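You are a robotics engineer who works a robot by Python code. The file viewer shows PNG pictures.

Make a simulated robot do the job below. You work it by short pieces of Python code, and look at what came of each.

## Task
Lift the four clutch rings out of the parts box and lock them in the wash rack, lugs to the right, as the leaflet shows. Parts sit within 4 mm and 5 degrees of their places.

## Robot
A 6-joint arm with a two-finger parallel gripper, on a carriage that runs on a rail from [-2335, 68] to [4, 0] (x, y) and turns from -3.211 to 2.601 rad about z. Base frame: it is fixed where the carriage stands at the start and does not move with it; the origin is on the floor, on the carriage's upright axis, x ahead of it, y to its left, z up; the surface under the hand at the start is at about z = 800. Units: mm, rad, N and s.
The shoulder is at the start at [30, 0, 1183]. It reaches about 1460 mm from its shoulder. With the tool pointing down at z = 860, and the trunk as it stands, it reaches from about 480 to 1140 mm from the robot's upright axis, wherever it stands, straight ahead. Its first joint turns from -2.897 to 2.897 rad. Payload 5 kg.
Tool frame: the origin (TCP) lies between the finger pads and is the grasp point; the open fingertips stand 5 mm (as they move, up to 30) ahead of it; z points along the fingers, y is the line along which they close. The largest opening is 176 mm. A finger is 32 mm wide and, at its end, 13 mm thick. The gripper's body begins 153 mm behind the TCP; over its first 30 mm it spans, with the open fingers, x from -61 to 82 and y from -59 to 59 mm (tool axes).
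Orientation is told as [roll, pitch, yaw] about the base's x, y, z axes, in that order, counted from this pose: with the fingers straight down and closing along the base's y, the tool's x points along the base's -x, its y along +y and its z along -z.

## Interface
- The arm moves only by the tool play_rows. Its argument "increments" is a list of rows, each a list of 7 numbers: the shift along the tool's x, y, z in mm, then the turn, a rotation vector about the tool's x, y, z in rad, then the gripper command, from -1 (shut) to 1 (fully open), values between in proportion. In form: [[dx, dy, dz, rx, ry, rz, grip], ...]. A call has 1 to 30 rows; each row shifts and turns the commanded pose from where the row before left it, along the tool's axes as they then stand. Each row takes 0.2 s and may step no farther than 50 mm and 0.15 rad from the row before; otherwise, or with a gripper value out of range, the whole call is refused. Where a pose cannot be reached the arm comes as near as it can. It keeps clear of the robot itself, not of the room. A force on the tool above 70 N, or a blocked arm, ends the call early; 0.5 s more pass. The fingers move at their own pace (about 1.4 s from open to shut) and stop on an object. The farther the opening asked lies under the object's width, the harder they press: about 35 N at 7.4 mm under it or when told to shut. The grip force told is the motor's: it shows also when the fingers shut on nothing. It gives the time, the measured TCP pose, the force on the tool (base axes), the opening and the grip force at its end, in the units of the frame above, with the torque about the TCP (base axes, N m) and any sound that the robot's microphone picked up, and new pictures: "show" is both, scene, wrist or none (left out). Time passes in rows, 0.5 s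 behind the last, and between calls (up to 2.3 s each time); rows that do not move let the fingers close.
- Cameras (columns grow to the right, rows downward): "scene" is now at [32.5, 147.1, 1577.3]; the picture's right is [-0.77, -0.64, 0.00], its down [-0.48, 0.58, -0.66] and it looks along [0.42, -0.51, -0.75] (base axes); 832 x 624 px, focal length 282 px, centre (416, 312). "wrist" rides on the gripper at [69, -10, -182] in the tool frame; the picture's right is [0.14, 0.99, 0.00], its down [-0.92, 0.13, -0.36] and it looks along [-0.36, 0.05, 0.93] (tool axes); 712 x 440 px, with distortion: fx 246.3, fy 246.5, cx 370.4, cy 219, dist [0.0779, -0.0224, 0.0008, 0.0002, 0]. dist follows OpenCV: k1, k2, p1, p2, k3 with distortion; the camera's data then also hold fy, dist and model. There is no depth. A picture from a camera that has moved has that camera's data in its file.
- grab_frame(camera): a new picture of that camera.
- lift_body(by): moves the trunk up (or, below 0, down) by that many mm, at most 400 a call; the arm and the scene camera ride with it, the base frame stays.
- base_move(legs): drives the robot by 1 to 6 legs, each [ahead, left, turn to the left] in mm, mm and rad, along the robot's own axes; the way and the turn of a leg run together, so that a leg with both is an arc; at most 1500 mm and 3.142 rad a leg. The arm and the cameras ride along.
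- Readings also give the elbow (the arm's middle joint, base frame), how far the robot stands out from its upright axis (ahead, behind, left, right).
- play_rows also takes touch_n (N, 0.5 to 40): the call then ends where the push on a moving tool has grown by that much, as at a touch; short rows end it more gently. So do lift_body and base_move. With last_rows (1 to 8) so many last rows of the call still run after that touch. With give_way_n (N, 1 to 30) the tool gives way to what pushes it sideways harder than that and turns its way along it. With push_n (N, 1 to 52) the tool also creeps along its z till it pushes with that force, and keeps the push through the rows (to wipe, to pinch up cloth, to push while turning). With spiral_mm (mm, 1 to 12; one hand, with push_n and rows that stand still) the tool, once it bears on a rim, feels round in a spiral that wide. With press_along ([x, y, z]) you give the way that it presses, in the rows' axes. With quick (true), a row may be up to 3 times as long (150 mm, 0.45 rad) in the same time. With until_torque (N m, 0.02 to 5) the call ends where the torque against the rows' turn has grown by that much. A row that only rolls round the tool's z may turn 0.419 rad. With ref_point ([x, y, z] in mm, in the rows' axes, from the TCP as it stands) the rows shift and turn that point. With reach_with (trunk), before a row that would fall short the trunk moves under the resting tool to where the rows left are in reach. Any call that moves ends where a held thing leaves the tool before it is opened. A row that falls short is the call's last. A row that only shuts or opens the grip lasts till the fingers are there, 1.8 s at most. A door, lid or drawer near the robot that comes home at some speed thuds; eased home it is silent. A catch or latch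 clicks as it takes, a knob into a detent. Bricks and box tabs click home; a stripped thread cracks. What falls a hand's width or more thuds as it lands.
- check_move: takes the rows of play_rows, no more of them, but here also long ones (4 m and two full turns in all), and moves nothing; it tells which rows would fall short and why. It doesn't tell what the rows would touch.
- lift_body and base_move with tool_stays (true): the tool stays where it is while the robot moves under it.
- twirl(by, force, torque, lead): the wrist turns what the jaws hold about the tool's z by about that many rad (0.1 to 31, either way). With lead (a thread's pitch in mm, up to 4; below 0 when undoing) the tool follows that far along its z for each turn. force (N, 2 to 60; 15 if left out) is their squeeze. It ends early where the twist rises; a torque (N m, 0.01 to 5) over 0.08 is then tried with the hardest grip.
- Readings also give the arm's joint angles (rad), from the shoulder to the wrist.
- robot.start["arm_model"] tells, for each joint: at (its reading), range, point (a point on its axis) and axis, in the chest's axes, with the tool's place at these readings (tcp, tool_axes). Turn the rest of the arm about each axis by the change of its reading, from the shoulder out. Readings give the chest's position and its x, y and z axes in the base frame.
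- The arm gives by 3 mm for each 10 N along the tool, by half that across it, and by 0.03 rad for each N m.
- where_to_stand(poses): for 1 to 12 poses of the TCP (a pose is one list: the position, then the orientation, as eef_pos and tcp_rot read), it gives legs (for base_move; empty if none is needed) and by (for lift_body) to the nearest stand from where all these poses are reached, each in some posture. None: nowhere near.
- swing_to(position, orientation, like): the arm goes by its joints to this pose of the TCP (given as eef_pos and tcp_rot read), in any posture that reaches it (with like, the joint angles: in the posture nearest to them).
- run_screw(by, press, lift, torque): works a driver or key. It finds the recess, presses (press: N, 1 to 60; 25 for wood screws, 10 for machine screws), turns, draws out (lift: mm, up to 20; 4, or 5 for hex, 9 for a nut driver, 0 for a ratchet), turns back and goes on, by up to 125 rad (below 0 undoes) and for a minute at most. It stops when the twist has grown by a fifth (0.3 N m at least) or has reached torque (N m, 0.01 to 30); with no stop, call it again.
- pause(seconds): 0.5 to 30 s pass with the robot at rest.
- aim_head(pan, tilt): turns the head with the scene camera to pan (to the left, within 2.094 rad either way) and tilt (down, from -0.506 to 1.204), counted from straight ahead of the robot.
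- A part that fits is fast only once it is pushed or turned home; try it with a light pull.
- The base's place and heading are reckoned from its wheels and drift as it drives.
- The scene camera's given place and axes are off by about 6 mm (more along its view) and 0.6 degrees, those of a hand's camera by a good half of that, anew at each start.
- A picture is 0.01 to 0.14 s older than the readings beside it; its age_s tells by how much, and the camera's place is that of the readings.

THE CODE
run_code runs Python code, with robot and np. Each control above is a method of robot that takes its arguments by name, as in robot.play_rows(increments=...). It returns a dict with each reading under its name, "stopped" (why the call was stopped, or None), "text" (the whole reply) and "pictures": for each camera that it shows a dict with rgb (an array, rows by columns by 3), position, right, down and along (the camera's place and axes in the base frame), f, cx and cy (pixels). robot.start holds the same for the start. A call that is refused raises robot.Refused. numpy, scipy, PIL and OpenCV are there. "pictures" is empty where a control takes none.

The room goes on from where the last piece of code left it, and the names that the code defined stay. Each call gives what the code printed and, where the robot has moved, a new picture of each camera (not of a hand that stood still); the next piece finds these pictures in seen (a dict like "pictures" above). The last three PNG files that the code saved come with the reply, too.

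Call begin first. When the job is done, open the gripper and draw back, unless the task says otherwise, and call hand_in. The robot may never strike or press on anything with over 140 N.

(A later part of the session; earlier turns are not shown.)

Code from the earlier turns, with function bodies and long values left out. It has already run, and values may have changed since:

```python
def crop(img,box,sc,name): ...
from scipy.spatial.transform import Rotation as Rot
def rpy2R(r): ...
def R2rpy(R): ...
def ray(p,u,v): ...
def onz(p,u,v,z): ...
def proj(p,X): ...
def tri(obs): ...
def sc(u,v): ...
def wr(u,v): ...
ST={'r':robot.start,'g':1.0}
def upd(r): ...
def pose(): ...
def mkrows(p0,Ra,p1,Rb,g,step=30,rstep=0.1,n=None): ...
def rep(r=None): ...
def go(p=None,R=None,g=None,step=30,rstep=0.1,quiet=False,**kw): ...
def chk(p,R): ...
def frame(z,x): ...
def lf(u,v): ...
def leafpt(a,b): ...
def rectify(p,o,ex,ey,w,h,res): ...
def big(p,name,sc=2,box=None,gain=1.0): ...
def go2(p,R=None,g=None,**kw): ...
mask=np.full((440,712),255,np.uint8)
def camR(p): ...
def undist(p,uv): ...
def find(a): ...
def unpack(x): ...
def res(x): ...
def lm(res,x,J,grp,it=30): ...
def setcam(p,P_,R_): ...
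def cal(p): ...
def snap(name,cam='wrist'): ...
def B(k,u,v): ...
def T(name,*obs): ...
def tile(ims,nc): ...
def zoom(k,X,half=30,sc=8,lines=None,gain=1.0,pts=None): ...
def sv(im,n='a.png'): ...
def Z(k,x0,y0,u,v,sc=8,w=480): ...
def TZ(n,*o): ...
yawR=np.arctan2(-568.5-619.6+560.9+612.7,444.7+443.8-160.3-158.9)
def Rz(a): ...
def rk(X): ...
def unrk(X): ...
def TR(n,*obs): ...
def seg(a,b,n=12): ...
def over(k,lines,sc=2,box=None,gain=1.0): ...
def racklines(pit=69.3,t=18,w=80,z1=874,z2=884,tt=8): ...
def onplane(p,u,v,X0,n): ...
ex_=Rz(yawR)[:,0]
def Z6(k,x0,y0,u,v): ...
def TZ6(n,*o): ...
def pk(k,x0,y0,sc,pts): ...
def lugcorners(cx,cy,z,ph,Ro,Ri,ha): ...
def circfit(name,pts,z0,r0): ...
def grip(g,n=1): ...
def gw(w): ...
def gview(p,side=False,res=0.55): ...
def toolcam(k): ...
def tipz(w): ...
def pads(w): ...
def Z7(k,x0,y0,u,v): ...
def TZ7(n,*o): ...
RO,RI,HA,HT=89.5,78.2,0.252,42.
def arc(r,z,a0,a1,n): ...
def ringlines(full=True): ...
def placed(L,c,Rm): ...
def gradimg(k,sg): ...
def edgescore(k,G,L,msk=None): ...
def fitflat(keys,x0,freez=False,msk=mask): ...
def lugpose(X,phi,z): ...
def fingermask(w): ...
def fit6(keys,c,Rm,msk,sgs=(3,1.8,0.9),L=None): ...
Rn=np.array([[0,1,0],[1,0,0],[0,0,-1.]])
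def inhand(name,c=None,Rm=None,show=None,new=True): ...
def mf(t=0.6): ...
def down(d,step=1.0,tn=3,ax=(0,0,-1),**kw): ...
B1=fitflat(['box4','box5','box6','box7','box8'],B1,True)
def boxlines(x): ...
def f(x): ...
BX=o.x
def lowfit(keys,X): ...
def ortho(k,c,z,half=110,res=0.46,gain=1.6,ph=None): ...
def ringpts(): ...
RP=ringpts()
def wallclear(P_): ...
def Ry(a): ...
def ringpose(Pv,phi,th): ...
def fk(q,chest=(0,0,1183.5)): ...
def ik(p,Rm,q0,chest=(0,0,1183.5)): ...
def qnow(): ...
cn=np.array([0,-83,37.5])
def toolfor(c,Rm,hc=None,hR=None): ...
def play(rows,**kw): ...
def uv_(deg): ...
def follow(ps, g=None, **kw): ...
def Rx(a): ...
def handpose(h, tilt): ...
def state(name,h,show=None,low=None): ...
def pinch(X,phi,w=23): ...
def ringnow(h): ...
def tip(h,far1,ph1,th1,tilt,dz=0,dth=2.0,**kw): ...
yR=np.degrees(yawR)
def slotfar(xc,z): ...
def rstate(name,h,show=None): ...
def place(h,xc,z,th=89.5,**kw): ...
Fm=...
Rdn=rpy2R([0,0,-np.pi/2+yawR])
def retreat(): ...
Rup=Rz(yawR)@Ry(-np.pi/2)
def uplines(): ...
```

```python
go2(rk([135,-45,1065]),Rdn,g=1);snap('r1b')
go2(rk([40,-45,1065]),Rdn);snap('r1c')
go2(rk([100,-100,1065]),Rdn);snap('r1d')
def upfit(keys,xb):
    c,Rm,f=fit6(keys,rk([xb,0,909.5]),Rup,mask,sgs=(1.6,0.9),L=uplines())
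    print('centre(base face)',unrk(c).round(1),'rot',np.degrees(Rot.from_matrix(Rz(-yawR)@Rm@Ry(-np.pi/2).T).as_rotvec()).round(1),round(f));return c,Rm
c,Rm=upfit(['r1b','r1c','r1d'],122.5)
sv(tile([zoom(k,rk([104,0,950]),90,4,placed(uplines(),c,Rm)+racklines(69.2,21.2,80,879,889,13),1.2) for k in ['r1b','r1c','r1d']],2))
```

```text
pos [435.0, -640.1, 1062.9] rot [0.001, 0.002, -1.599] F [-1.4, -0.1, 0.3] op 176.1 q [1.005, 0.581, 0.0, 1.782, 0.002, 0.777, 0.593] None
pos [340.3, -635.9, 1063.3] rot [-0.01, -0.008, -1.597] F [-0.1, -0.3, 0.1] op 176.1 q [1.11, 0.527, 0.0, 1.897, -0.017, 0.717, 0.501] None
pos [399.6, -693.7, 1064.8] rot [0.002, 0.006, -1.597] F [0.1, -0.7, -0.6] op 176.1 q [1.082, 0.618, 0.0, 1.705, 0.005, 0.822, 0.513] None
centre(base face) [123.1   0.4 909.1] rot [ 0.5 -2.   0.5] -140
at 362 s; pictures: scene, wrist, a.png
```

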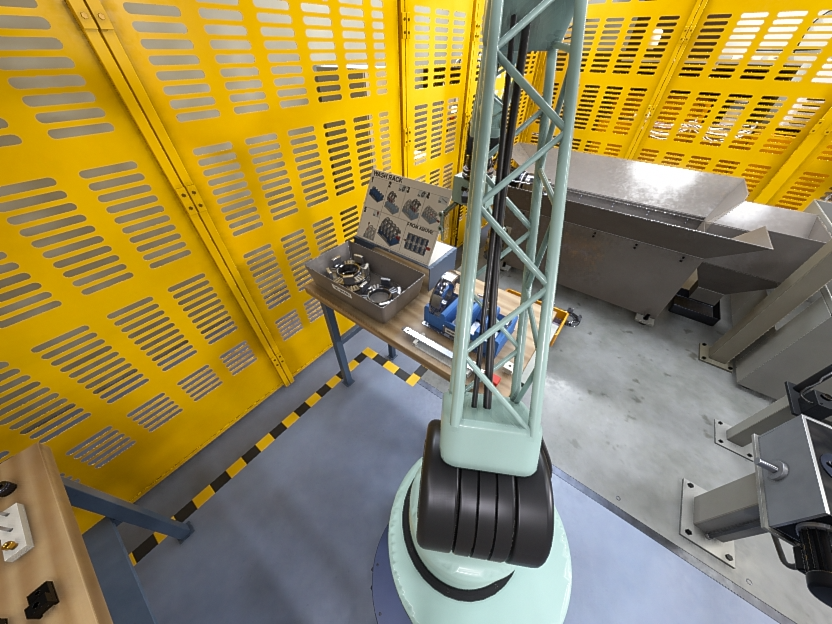

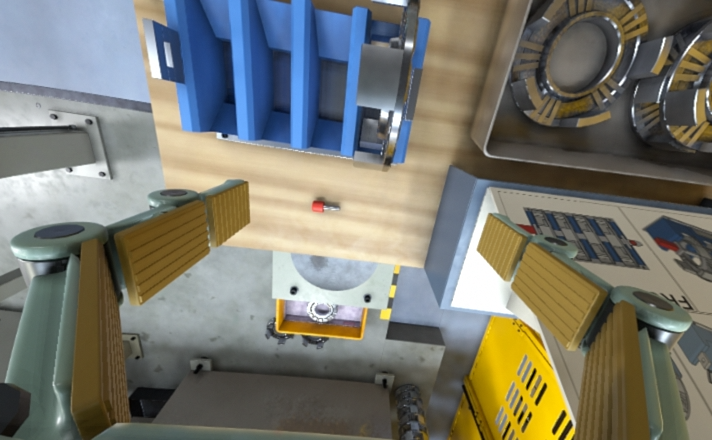

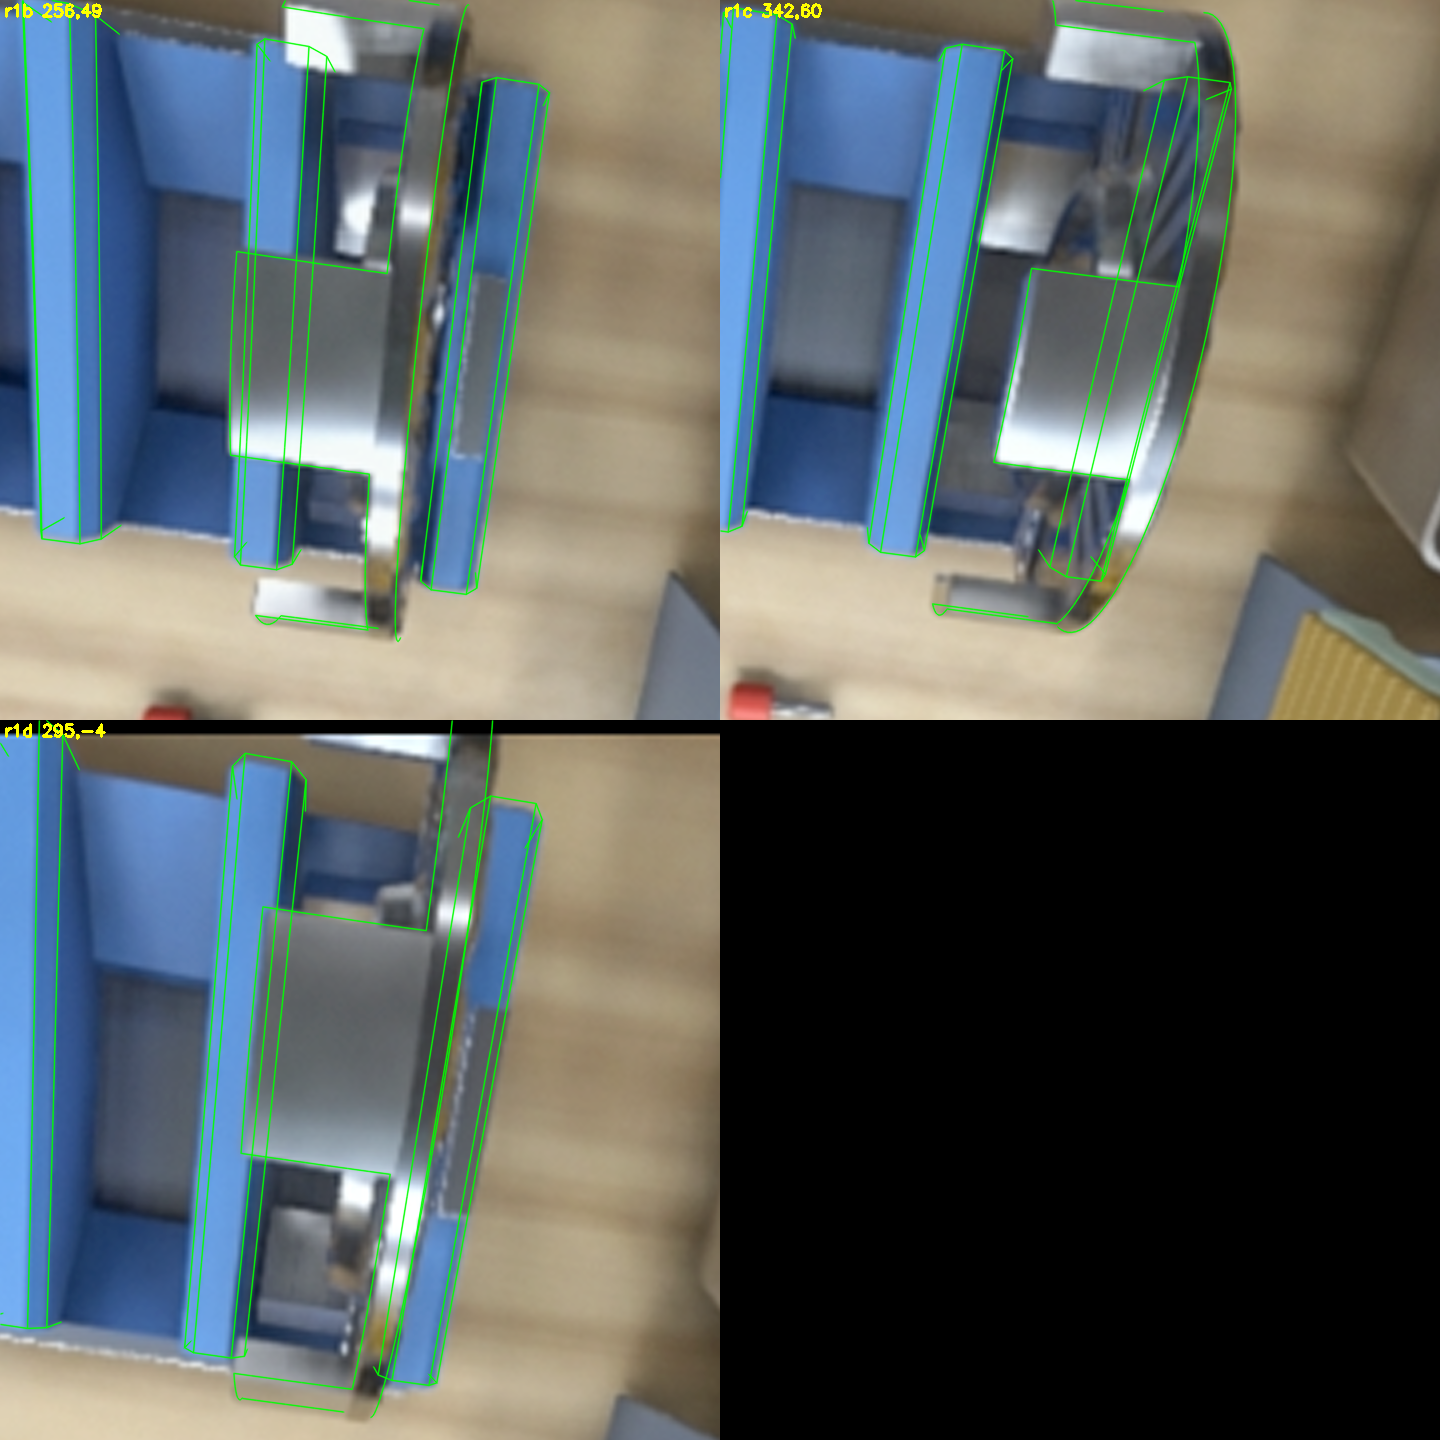

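```python
go([520,-580,1080],Rdn,quiet=True)
go2([680,-560,985],rpy2R([0,0,-np.pi/2]));snap('c1')
go2([720,-525,950],rpy2R([0,0,0]));snap('c2')
go2([800,-560,985],rpy2R([0,0,-np.pi/2]));snap('c3')
go2([870,-560,985],rpy2R([0,0,-np.pi/2]));snap('c4')
go2([870,-520,985],rpy2R([0,0,-np.pi]));snap('c5')
A0=fitflat(['c1','c2','c3'],[680.8,-514.3,808,np.radians(4)],True)
B1=fitflat(['c1','c2','c3','c4','c5'],B1,True)
lowfit(['c1','c2','c3','c4','c5'],B1)
LL=placed(ringlines(),np.array([866,-531.5,808.5]),Rz(np.radians(41)))
sv(over('c2',LL,6,(270,170,480,370),1.5),'a.png')
sv(over('c1',LL+placed(ringlines(),A0[:3],Rz(A0[3])),3.6,(270,50,660,270),1.5),'b.png')
```

```text
pos [681.1, -559.7, 985.1] rot [0.003, 0.001, -1.565] F [-0.7, 0.4, 0.6] op 176.1 q [0.712, 0.78, 0.0, 1.56, 0.002, 0.801, 0.853] None
pos [719.6, -526.4, 949.8] rot [-0.002, 0.003, -0.005] F [0.1, -0.5, 0.2] op 176.1 q [0.651, 0.826, 0.0, 1.55, -0.003, 0.766, -0.644] None
pos [802.5, -561.7, 984.7] rot [0.001, -0.001, -1.567] F [0.0, 0.6, 0.0] op 176.1 q [0.63, 0.911, 0.0, 1.26, 0.003, 0.97, 0.934] None
pos [870.4, -559.8, 984.8] rot [0.014, 0.0, -1.569] F [-0.7, 1.2, 0.3] op 176.1 q [0.59, 0.993, 0.0, 1.065, 0.009, 1.072, 0.972] None
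pos [869.7, -519.1, 983.9] rot [-0.005, -0.005, 3.141] F [0.2, -0.4, 0.1] op 176.1 q [0.555, 0.967, 0.0, 1.131, 0.002, 1.051, 2.588] None
[ 679.426 -516.247  805.671] 2.9544768278211495 -321.768031009173
[ 865.703 -530.946  849.772] -78.51844738805593 -571.1210114043955
[[   2.15  864.7  -532.95]
 [   2.1   864.7  -533.95]
 [   2.1   866.7  -530.95]
 [   2.09  865.7  -532.95]]
at 381 s; pictures: scene, wrist, a.png, b.png
```

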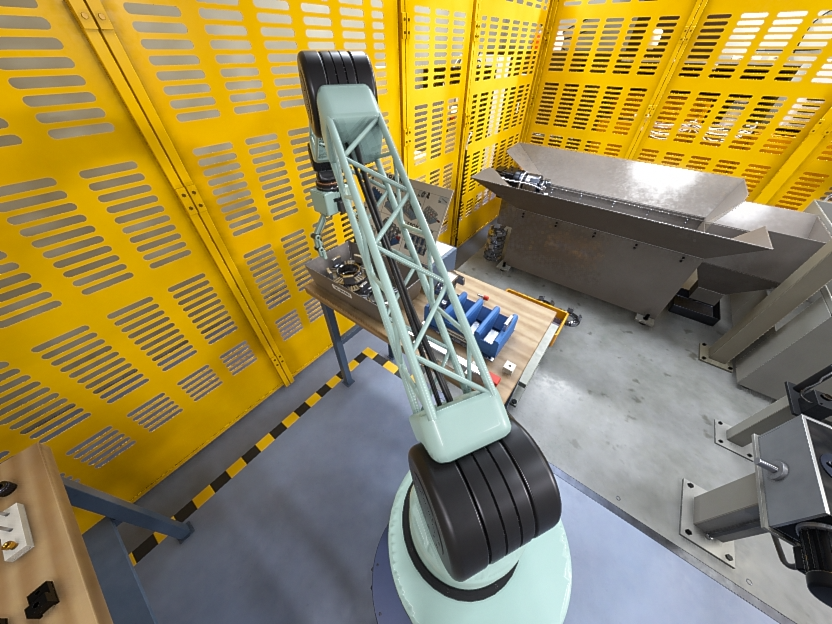

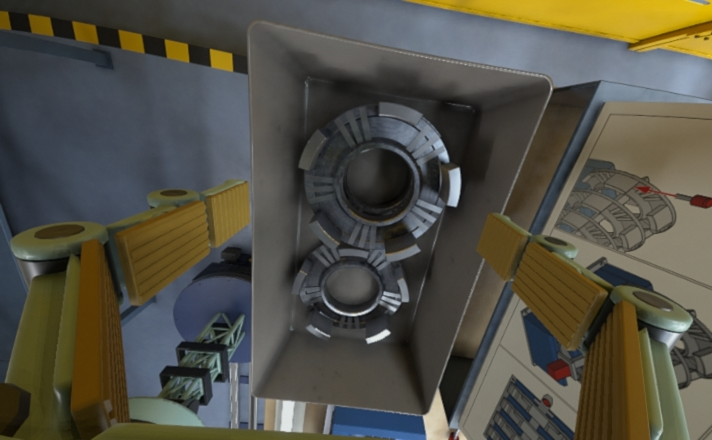

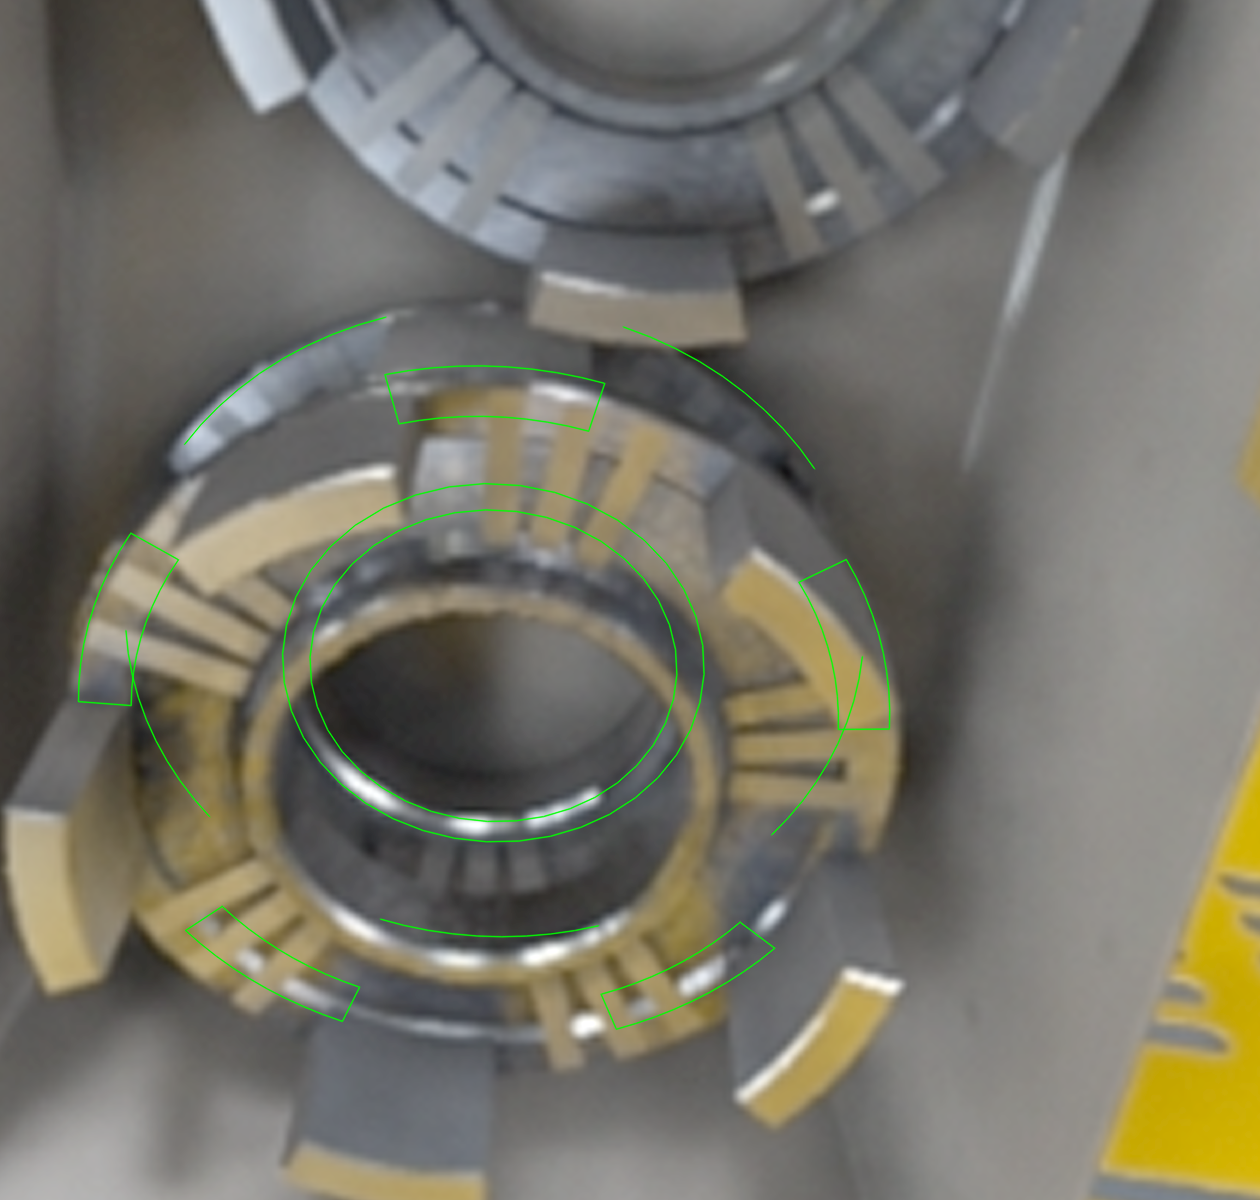

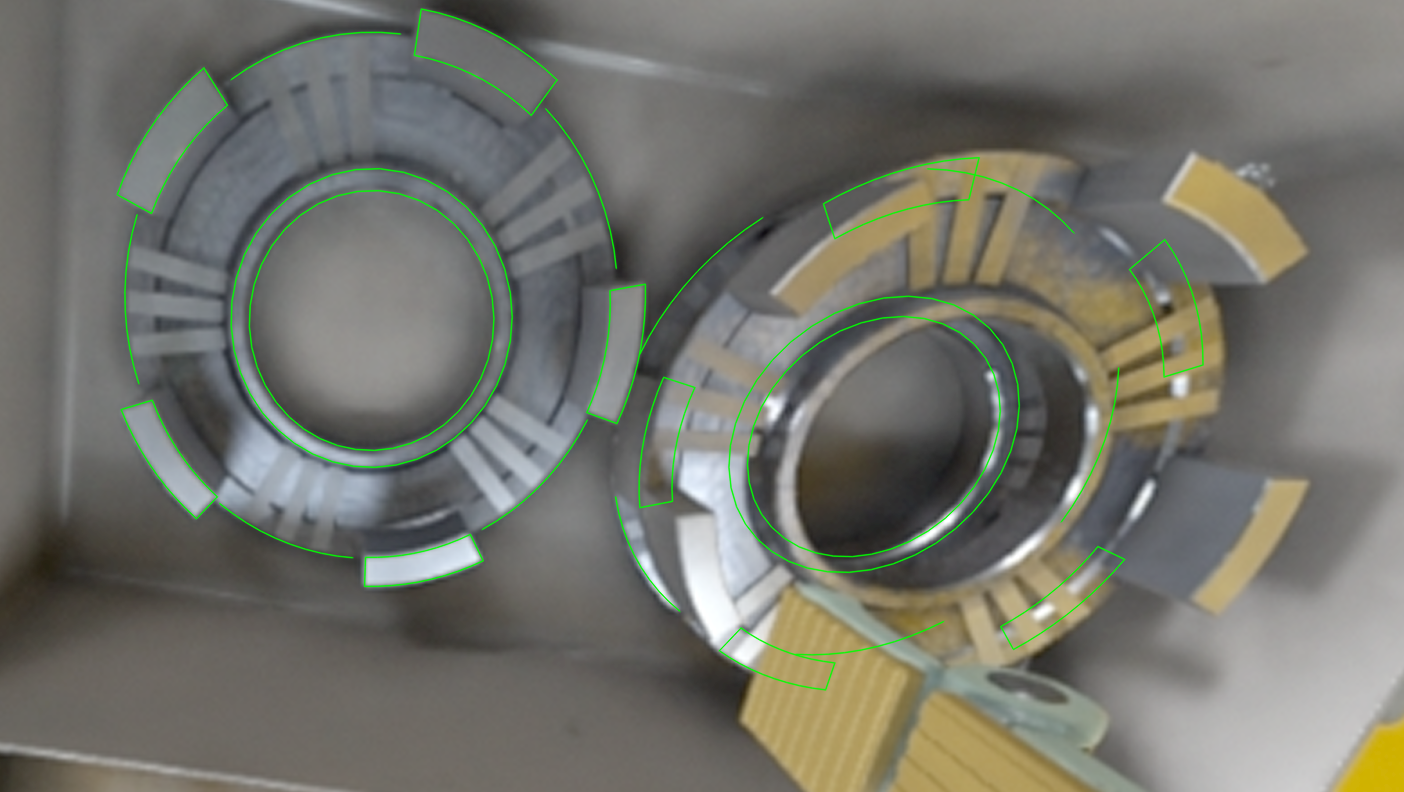

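```python
def handpts(w=14):
    P_=[];z=tipz(w)-1;h_=w/2
    for s_ in(-1,1):
        for zz,t_ in [(z,13),(z-16,14),(z-33,22),(z-45,29),(z-70,27),(z-95,30),(-120,40)]:
            for x in(-17,0,17): P_.append([x,s_*(h_+t_),zz])
    for zz in np.arange(-153,-400,-15):
        for x in(-61,-30,0,30,61,82):
            for y in(-62,-30,0,30,62): P_.append([x,y,zz])
    return np.array(P_,float)
NR={'n':1}
def rackclear(P_):
    q=unrk(P_);x0=127.6-69.2*(NR['n']-1)-48
    dx=np.maximum(0,np.maximum(x0-q[:,0],q[:,0]-127.6));dr=np.maximum(0,np.hypot(q[:,1],q[:,2]-909.5)-89.5)
    return np.hypot(dx,dr).min()
def boxclear(P_):
    q=(P_-[BX[0],BX[1],0])@Rz(-0.028);f_=(np.clip(q[:,2],806,910)-810)/100
    d=np.minimum(197.5+26.5*f_-abs(q[:,0]),104.5+24*f_-abs(q[:,1]))
    return np.where(q[:,2]>910,np.hypot(d,q[:,2]-910),np.where(d>-40,d,-d)).min()
def ringclear(P_,X):
    if X is None: return 999
    dr=np.hypot(P_[:,0]-X[0],P_[:,1]-X[1])-RO;dz=P_[:,2]-(X[2]+43)
    return np.where((dr<0)&(dz<0),np.maximum(dr,dz),np.hypot(np.maximum(dr,0),np.maximum(dz,0))).min()
def plan(path,other=None,w=14):
    q=np.array([0.6,0.9,1.5,0,0.7,0.5])
    for far,ph,th in path:
        c,Rm=ringpose(far,np.radians(ph),np.radians(th));p,Rt=toolfor(c,Rm);H_=handpts(w)@Rt.T+p;Pr=RP@Rm.T+c;q=ik(p,Rt,q)
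        print('th',th,'ring: box %.0f other %.0f rack %.0f | hand: box %.0f other %.0f rack %.0f'%(boxclear(Pr),ringclear(Pr,other),rackclear(Pr),boxclear(H_),ringclear(H_,other),rackclear(H_)),'q',q.round(2))
LB=np.array([866,-532,849.8]);PvB=LB+86*uv_(183)
plan([(B1[:3]-RO*uv_(353.5),353.5-360,0)],A0,22)
pathB=[(PvB,0,t_) for t_ in (12,22,32,42,50,58,64)]+[(PvB+[4,0,22],0,74),(PvB+[5,0,100],0,88),(PvB+[-20,0,175],0,90),(slotfar(34.6,1025),yR,90)]
plan(pathB,A0)
```

```text
th 0 ring: box 24 other 8 rack 345 | hand: box 4 other 151 rack 452 q [ 0.53  1.19  0.82 -0.    1.13  1.15]
th 12 ring: box 24 other 12 rack 346 | hand: box 25 other 157 rack 422 q [0.57 1.04 1.12 0.16 0.81 0.91]
th 22 ring: box 27 other 12 rack 338 | hand: box 45 other 156 rack 380 q [0.61 0.94 1.33 0.4  0.58 0.66]
th 32 ring: box 30 other 12 rack 331 | hand: box 76 other 155 rack 329 q [0.65 0.87 1.51 0.86 0.44 0.18]
th 42 ring: box 32 other 10 rack 325 | hand: box 109 other 154 rack 271 q [ 0.71  0.83  1.67  1.48  0.45 -0.46]
th 50 ring: box 33 other 9 rack 320 | hand: box 124 other 152 rack 222 q [ 0.75  0.81  1.78  1.83  0.57 -0.85]
th 58 ring: box 34 other 8 rack 316 | hand: box 130 other 151 rack 170 q [ 0.79  0.82  1.87  2.03  0.74 -1.09]
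th 64 ring: box 34 other 7 rack 314 | hand: box 133 other 150 rack 130 q [ 0.83  0.83  1.93  2.11  0.88 -1.21]
th 74 ring: box 42 other 27 rack 314 | hand: box 133 other 170 rack 86 q [ 0.88  0.85  2.    2.17  1.11 -1.32]
th 88 ring: box 88 other 102 rack 312 | hand: box 159 other 218 rack 74 q [ 0.94  0.84  2.07  2.18  1.4  -1.39]
th 90 ring: box 147 other 176 rack 290 | hand: box 225 other 287 rack 136 q [ 0.98  0.73  2.12  2.14  1.41 -1.33]
th 90 ring: box 220 other 296 rack 35 | hand: box 333 other 412 rack 181 q [ 1.64  0.7   2.26  1.52  1.58 -1.38]
at 381 s; pictures: none, as the robot has not moved
```

```python
go([900,-535,990],rpy2R([0,0,-np.pi/2]),quiet=True)
ag=pinch(B1,-6.5,21)
h=state('p0',(cn,Rn),low=LB)
tip(h,None,None,6,-1.5,dz=3)
h=state('p1',h,low=LB)
tip(h,PvB,0,12,-1.5,dth=1)
h=state('p2',h,low=LB,show='a.png')
```

```text
pos [948.5, -541.7, 930.5] rot [0.004, -0.004, -1.682] F [-0.5, 0.1, 0.4] op 20.3 q [0.531, 1.157, 0.0, 0.812, -0.002, 1.169, 1.152] None
pos [948.6, -540.5, 886.6] rot [0.003, -0.002, -1.693] F [0.5, -0.4, 0.7] T [0.05, -0.01, 0.0] op 20.3 gf 0.0 stopped in row 6: the force on
pos [948.7, -540.5, 886.6] rot [0.003, -0.002, -1.692] F [-0.6, 0.2, 0.9] T [0.02, 0.0, -0.01] op 20.3 gf 0.1 
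p0 c [ -0.4 -82.4  36. ] rot deg [-0.  -0.3 -0.3] lug mid [0.2 0.6 9.9] -81
   th -0.1 phi -6.5 side -0.4 far [ 777.2 -520.8  850.8] far r 89.5 ang 173 wall 23 F [-0.54  0.04  0.1 ] Ft [-0.  -0.5 -0.1] Tt [ 0.05  0.04 -0.25] op 13.9
p1 c [ -0.2 -81.8  37.6] rot deg [-1.2 -0.2 -0.2] lug mid [0.2 0.7 9.8] -86
   th 6.2 phi -6.4 side 0.2 far [ 776.2 -520.3  849.9] far r 90.6 ang 173 wall 26 F [  1.48  -0.17 -10.23] Ft [-0.1  0.6 10.3] Tt [-0.03 -0.05  0.02] op 13.9
p2 c [  0.3 -81.7  38.8] rot deg [-1.7 -1.1  0.3] lug mid [ 0.4  0.5 10.4] -89
   th 11.6 phi -1.1 side -0.7 far [ 781.2 -533.2  851.1] far r 84.8 ang 181 wall 26 F [ -0.49   1.79 -10.48] Ft [ 1.7 -2.3 10.2] Tt [0.07 0.07 0.28] op 13.9
at 400 s; pictures: scene, wrist, a.png
```

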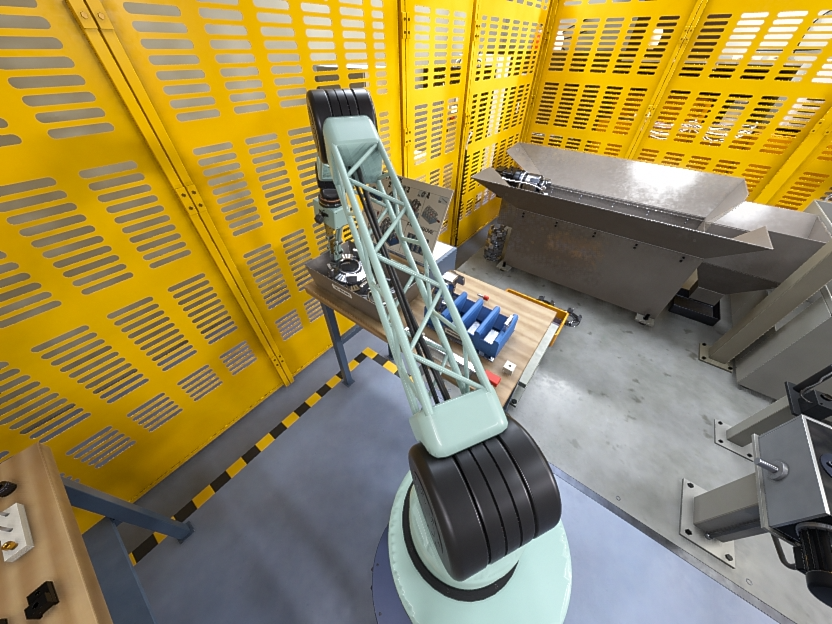

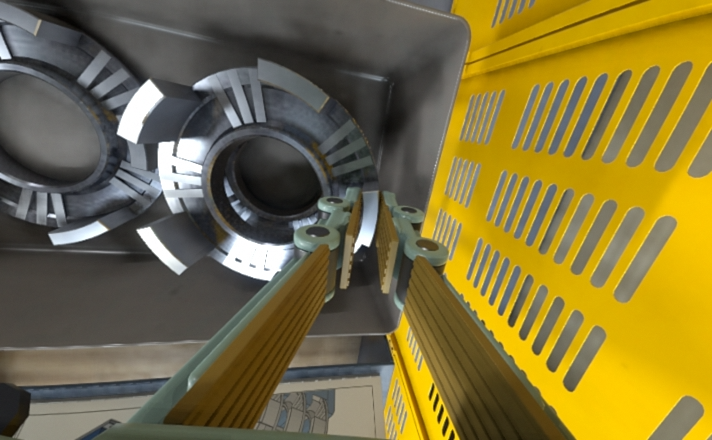

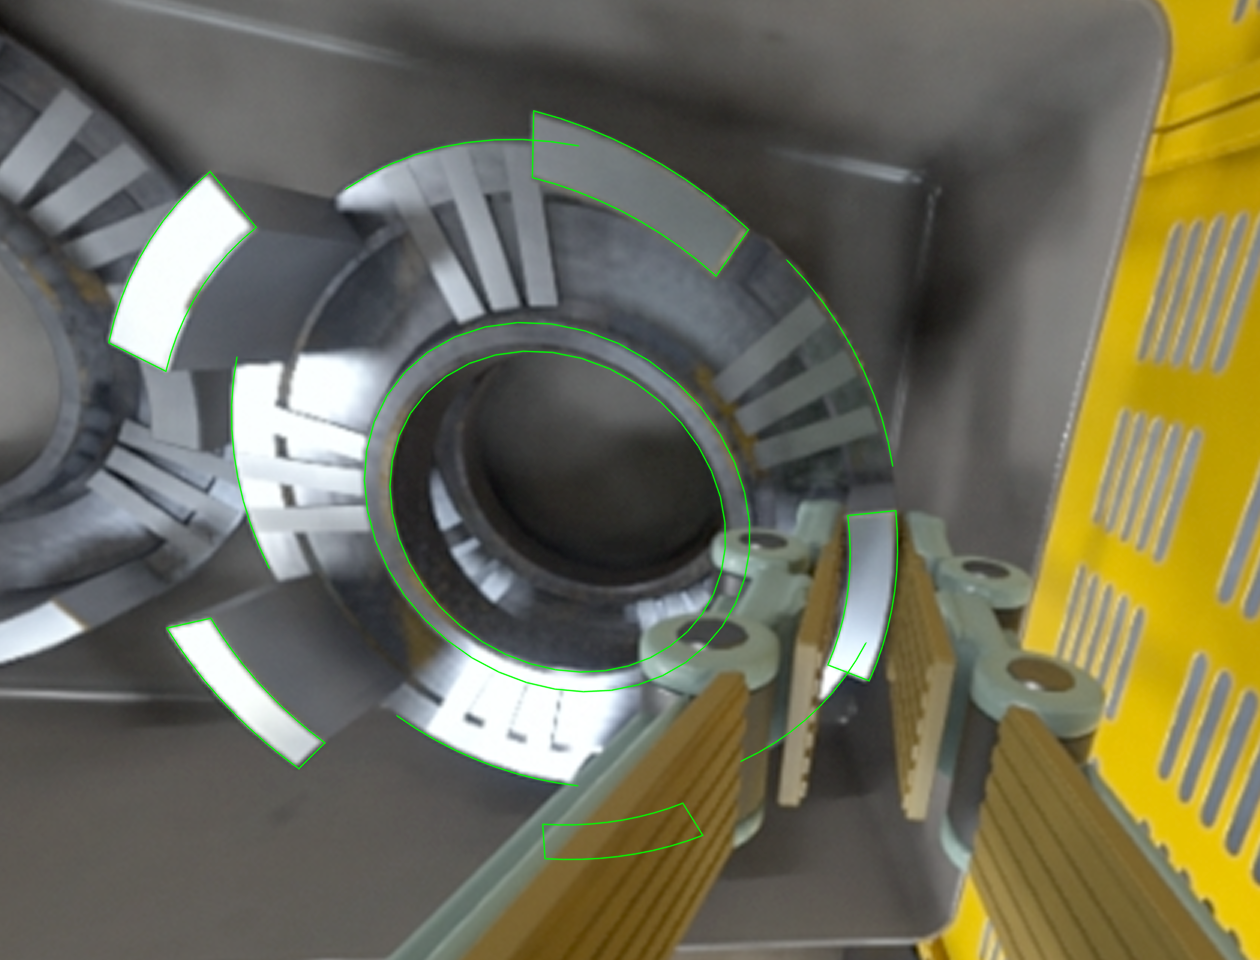

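```python
PvB=LB+87*uv_(182)
def guard(h,Pv,tol=5):
    far,ph,th=ringnow(h);lm_=h[0]+h[1]@[83,0,26]
    if lm_[2]>16 or ST['r']['opening']>15.5 or np.linalg.norm(far-Pv)>tol+2: raise RuntimeError('check: %s %s'%(far-Pv,lm_))
for th,tl,dz in [(21,-1.5,0),(29,-1.5,0),(37,-1.7,0.5),(45,-1.8,1),(53,-2,1),(60,-2.2,0.5)]:
    tip(h,PvB,-0.5,th,tl,dz=dz,dth=1)
    h=state('p%d'%th,h,low=LB,show='a.png');guard(h,PvB)
```

```text
p21 c [  0.1 -82.3  38.5] rot deg [-0.6 -2.8  0.4] lug mid [ 0.8  0.5 11.6] -90
   th 20.3 phi -1.5 side -1.2 far [ 779.9 -536.3  852.1] far r 86.2 ang 183 wall 26 F [ 1.61  2.61 -9.01] Ft [ 2.4 -1.5  9.1] Tt [0.07 0.1  0.5 ] op 13.9
p29 c [ -0.8 -82.3  39.5] rot deg [-0.8 -4.  -0. ] lug mid [ 1.   0.3 12.4] -92
   th 28.0 phi -0.2 side -1.6 far [ 776.2 -537.3  848.7] far r 90.0 ang 183 wall 29 F [ -3.64   1.05 -12.35] Ft [ 0.7 -8.9  9.4] Tt [0.25 0.08 0.15] op 13.8
p37 c [ -1.2 -82.1  41.1] rot deg [-1.2 -4.1 -0.3] lug mid [ 1.2  0.4 13.4] -92
   th 36.8 phi -0.1 side -0.4 far [ 777.2 -538.1  851.1] far r 89.1 ang 184 wall 30 F [ -3.98   0.09 -14.97] Ft [ -0.6 -11.9   9.9] Tt [ 0.15 -0.05  0.03] op 13.8
p45 c [ -1.5 -82.7  44.2] rot deg [-1.  -3.6 -0.5] lug mid [ 0.9 -0.2 16.8] -88
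   th 44.6 phi 0.2 side -0.4 far [ 781.8 -538.3  850.4] far r 84.4 ang 184 wall 32 F [  0.48  -1.6  -10.57] Ft [-2.1 -6.9  7.9] Tt [ 0.09 -0.14 -0.33] op 13.8
Traceback (most recent call last):
  File "code62", line 8, in <module>
    h=state('p%d'%th,h,low=LB,show='a.png');guard(h,PvB)
                                            ~~~~~^^^^^^^
  File "code62", line 5, in guard
    if lm_[2]>16 or ST['r']['opening']>15.5 or np.linalg.norm(far-Pv)>tol+2: raise RuntimeError('check: %s %s'%(far-Pv,lm_))
                                                                             ^^^^^^^^^^^^^^^^^^^^^^^^^^^^^^^^^^^^^^^^^^^^^^^
RuntimeError: check: [ 2.77  -3.247  0.581] [ 0.865 -0.182 16.764]
at 412 s; pictures: scene, wrist, a.png
```

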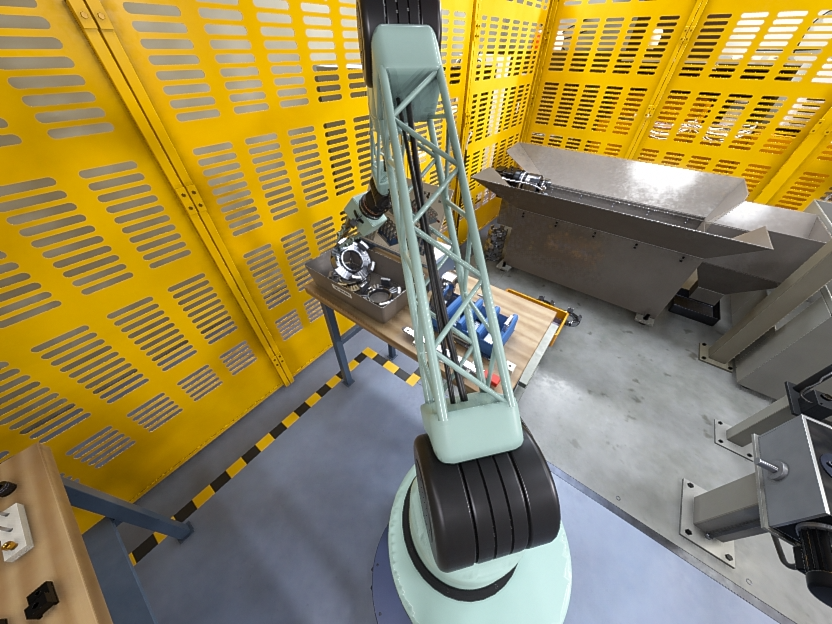

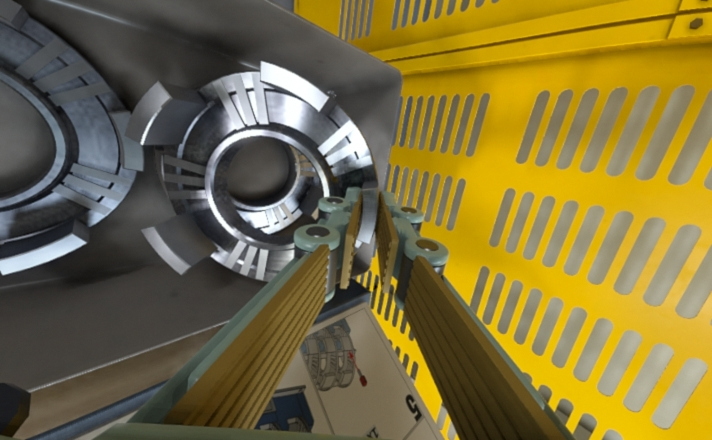

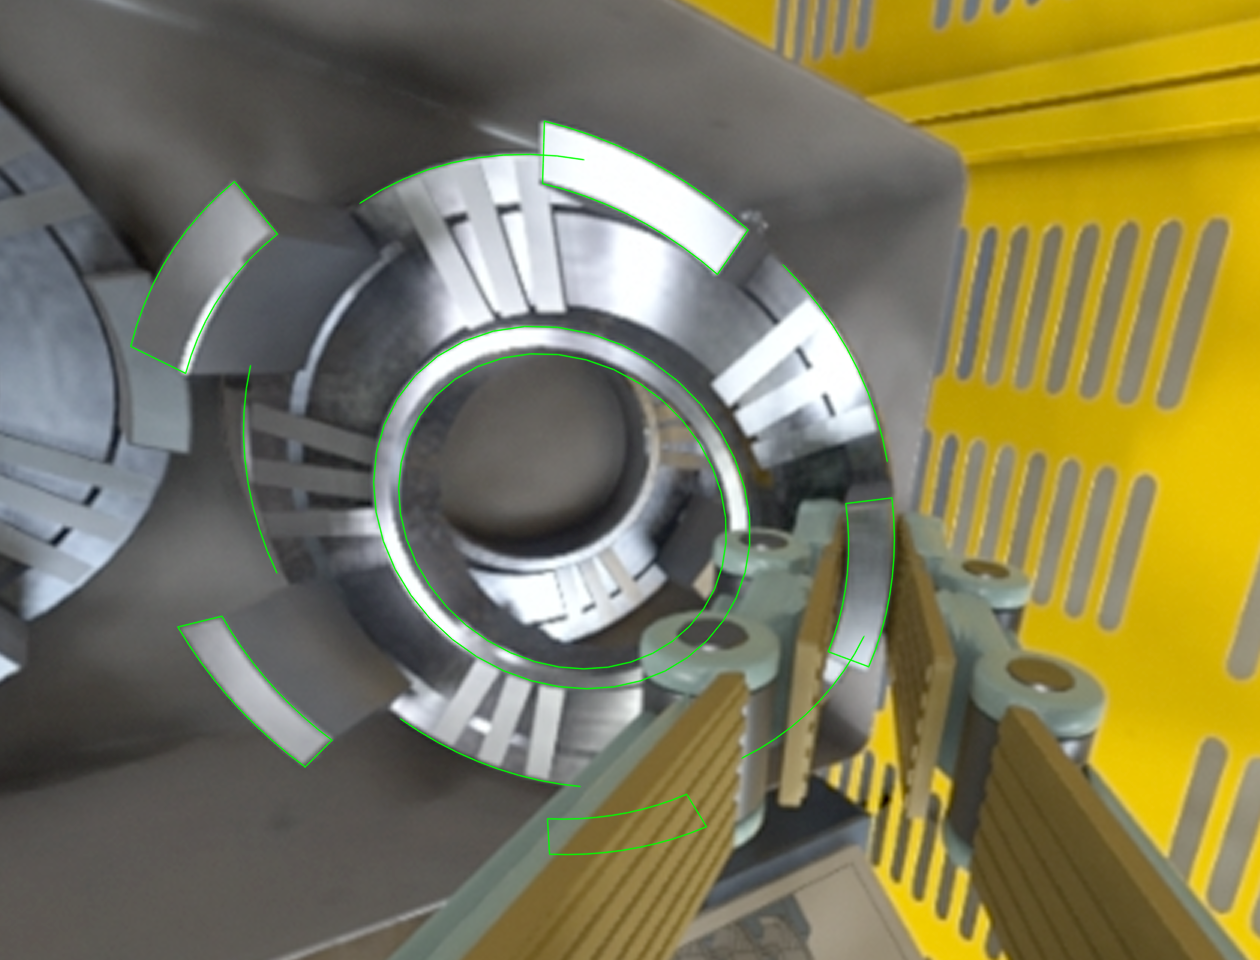

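```python
PvB=LB+85.5*uv_(184)
def guard(h,Pv,tol=5,zmax=19.5):
    far,ph,th=ringnow(h);lm_=h[0]+h[1]@[83,0,26]
    if lm_[2]>zmax or ST['r']['opening']>15.5 or np.linalg.norm(far-Pv)>tol+2: raise RuntimeError('check: %s %s'%(far-Pv,lm_))
for th,tl,dz in [(52,-1.2,0),(59,-1.2,0),(66,-1.2,0),(73,-1.2,0.5)]:
    tip(h,PvB,0.2,th,tl,dz=dz,dth=1)
    h=state('p%d'%th,h,low=LB,show='a.png');guard(h,PvB)
```

```text
p52 c [ -1.  -81.6  43.3] rot deg [-1.9 -2.2 -0.4] lug mid [ 0.7  0.5 14.6] -72
   th 52.5 phi 1.2 side 0.9 far [ 781.8 -535.2  849.9] far r 84.2 ang 182 wall 35 F [ 1.68 -1.75 -7.96] Ft [-2.2 -5.1  6.2] Tt [ 0.17 -0.03 -0.25] op 13.8
p59 c [ -0.8 -82.   43.5] rot deg [-1.7 -1.4  0.2] lug mid [-0.5  0.2 15. ] -67
   th 59.7 phi 0.3 side 1.6 far [ 782.6 -534.6  849.6] far r 83.5 ang 182 wall 34 F [ 1.7   0.01 -7.1 ] Ft [-0.3 -5.1  5.2] Tt [ 0.02 -0.1   0.06] op 13.8
p66 c [ -0.3 -82.1  44.3] rot deg [-1.3 -1.9  0.3] lug mid [ 0.1  0.2 16.4] -63
   th 65.9 phi -0.3 side 0.3 far [ 781.8 -535.   850.1] far r 84.3 ang 182 wall 35 F [ 1.2   2.11 -6.83] Ft [ 2.  -5.7  4.1] Tt [0.03 0.06 0.35] op 13.8
p73 c [  0.3 -81.8  44.3] rot deg [-1.8 -2.   0.5] lug mid [ 0.5  0.3 15.7] -61
   th 73.8 phi 0.3 side 0.6 far [ 782.3 -535.7  848.9] far r 83.8 ang 183 wall 35 F [ 1.33  3.03 -3.51] Ft [ 2.9 -2.9  2.5] Tt [-0.    0.08  0.53] op 13.8
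at 422 s; pictures: scene, wrist, a.png
```

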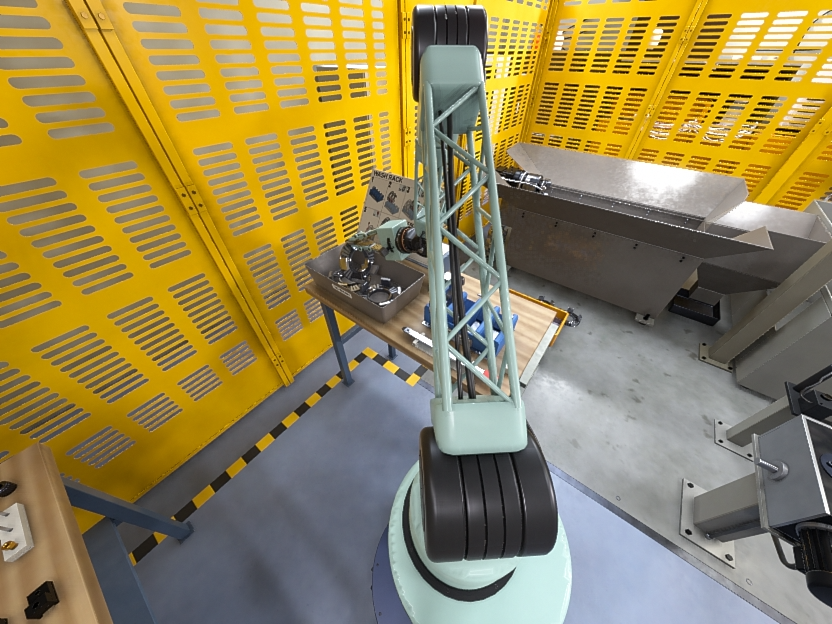

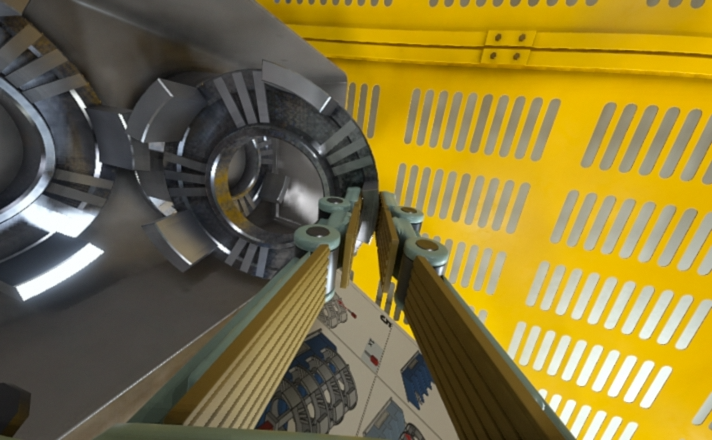

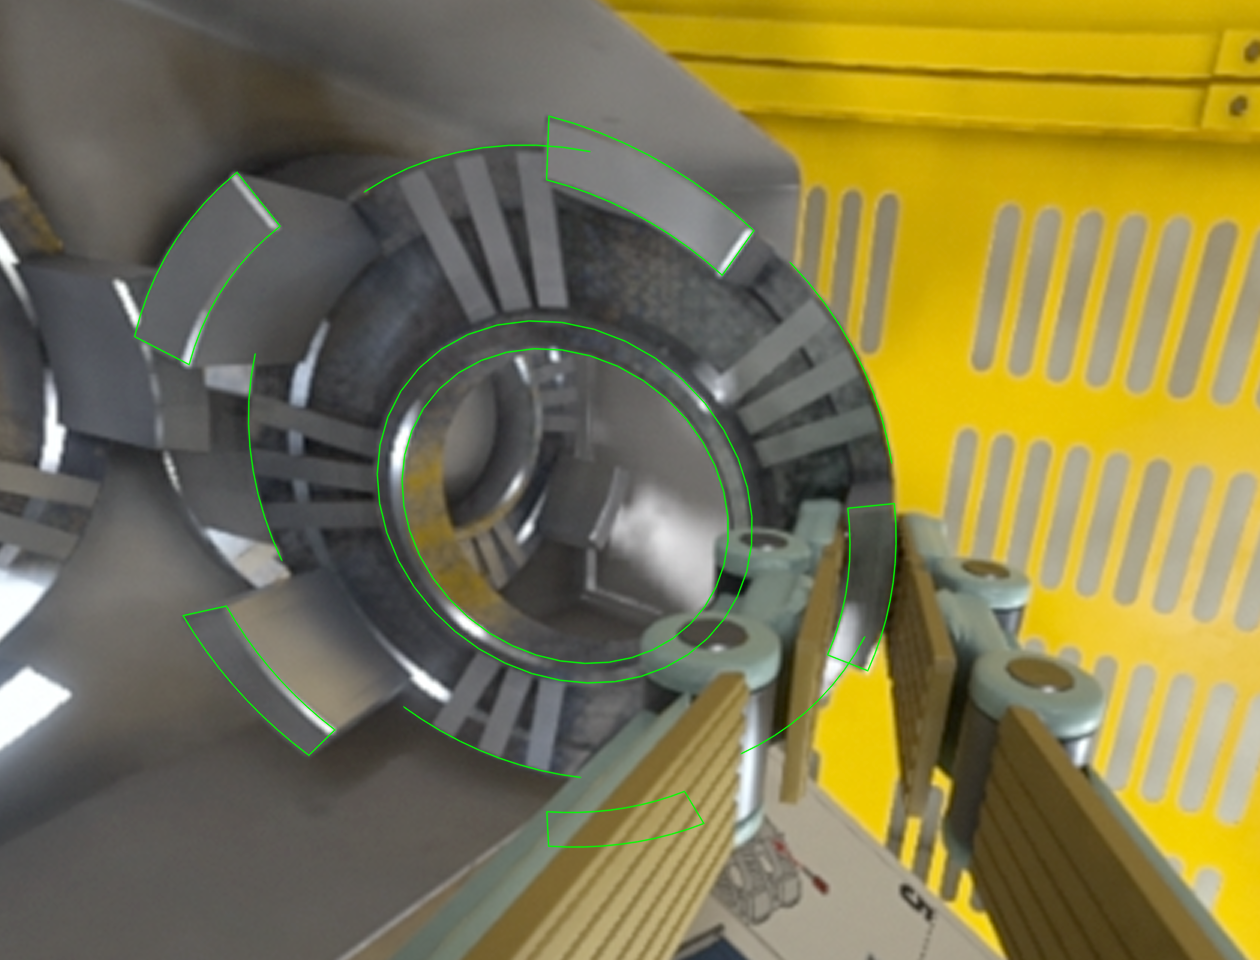

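```python
tip(h,PvB+[3,0,20],0,78,-2.0,dz=2,dth=1)
h=state('p8',h,low=LB)
tip(h,PvB+[5,0,100],0,88,-1.8)
h=state('p9',h,low=LB)
lm_=h[0]+h[1]@[83,0,26]
if lm_[2]<19:
    tip(h,PvB+[-20,0,178],0,89,-1.5)
    tip(h,slotfar(34.6,1028),yR,89.5,-1.2)
    h=rstate('p10',h,show='a.png')
```

```text
p8 c [ -0.3 -81.7  44.9] rot deg [-2.1 -1.8 -0.1] lug mid [ 0.8  0.3 16. ] -58
   th 77.4 phi 0.1 side -1.4 far [ 781.3 -544.   868.9] far r 85.5 ang 188 wall 36 F [  0.06   0.19 -19.61] Ft [  0.5 -19.    5. ] Tt [ 0.23 -0.01  0.04] op 13.8
p9 c [ -0.4 -82.   44.7] rot deg [-1.5 -1.8 -1.1] lug mid [ 2.   0.3 16.6] -64
   th 88.1 phi 0.2 side -0.9 far [ 787.3 -539.2  953.4] far r 79.1 ang 185 wall 90 F [  0.16   0.13 -19.69] Ft [  0.  -19.7   1.3] Tt [ 0.58  0.02 -0.03] op 13.8
p10 c [ -0.7 -82.4  42.1] rot deg [ 0.  -1.9 -0.1] lug mid [ 0.4  0.6 16.1] -68
   th 87.9 phi -1.1 side 0.9 far [ 355.5 -592.9 1027.3]  wall 117 F [  0.19   0.05 -19.67] Ft [ -0.3 -19.7   0.8] Tt [ 0.59 -0.07 -0.02] op 13.8
   rack: centre [  56.6   -2.5 1116.7] bottom [  53.6   -1.1 1027.3] rot [0.9 1.9 0.4] tool pitch -1.9
at 452 s; pictures: scene, wrist, a.png
```

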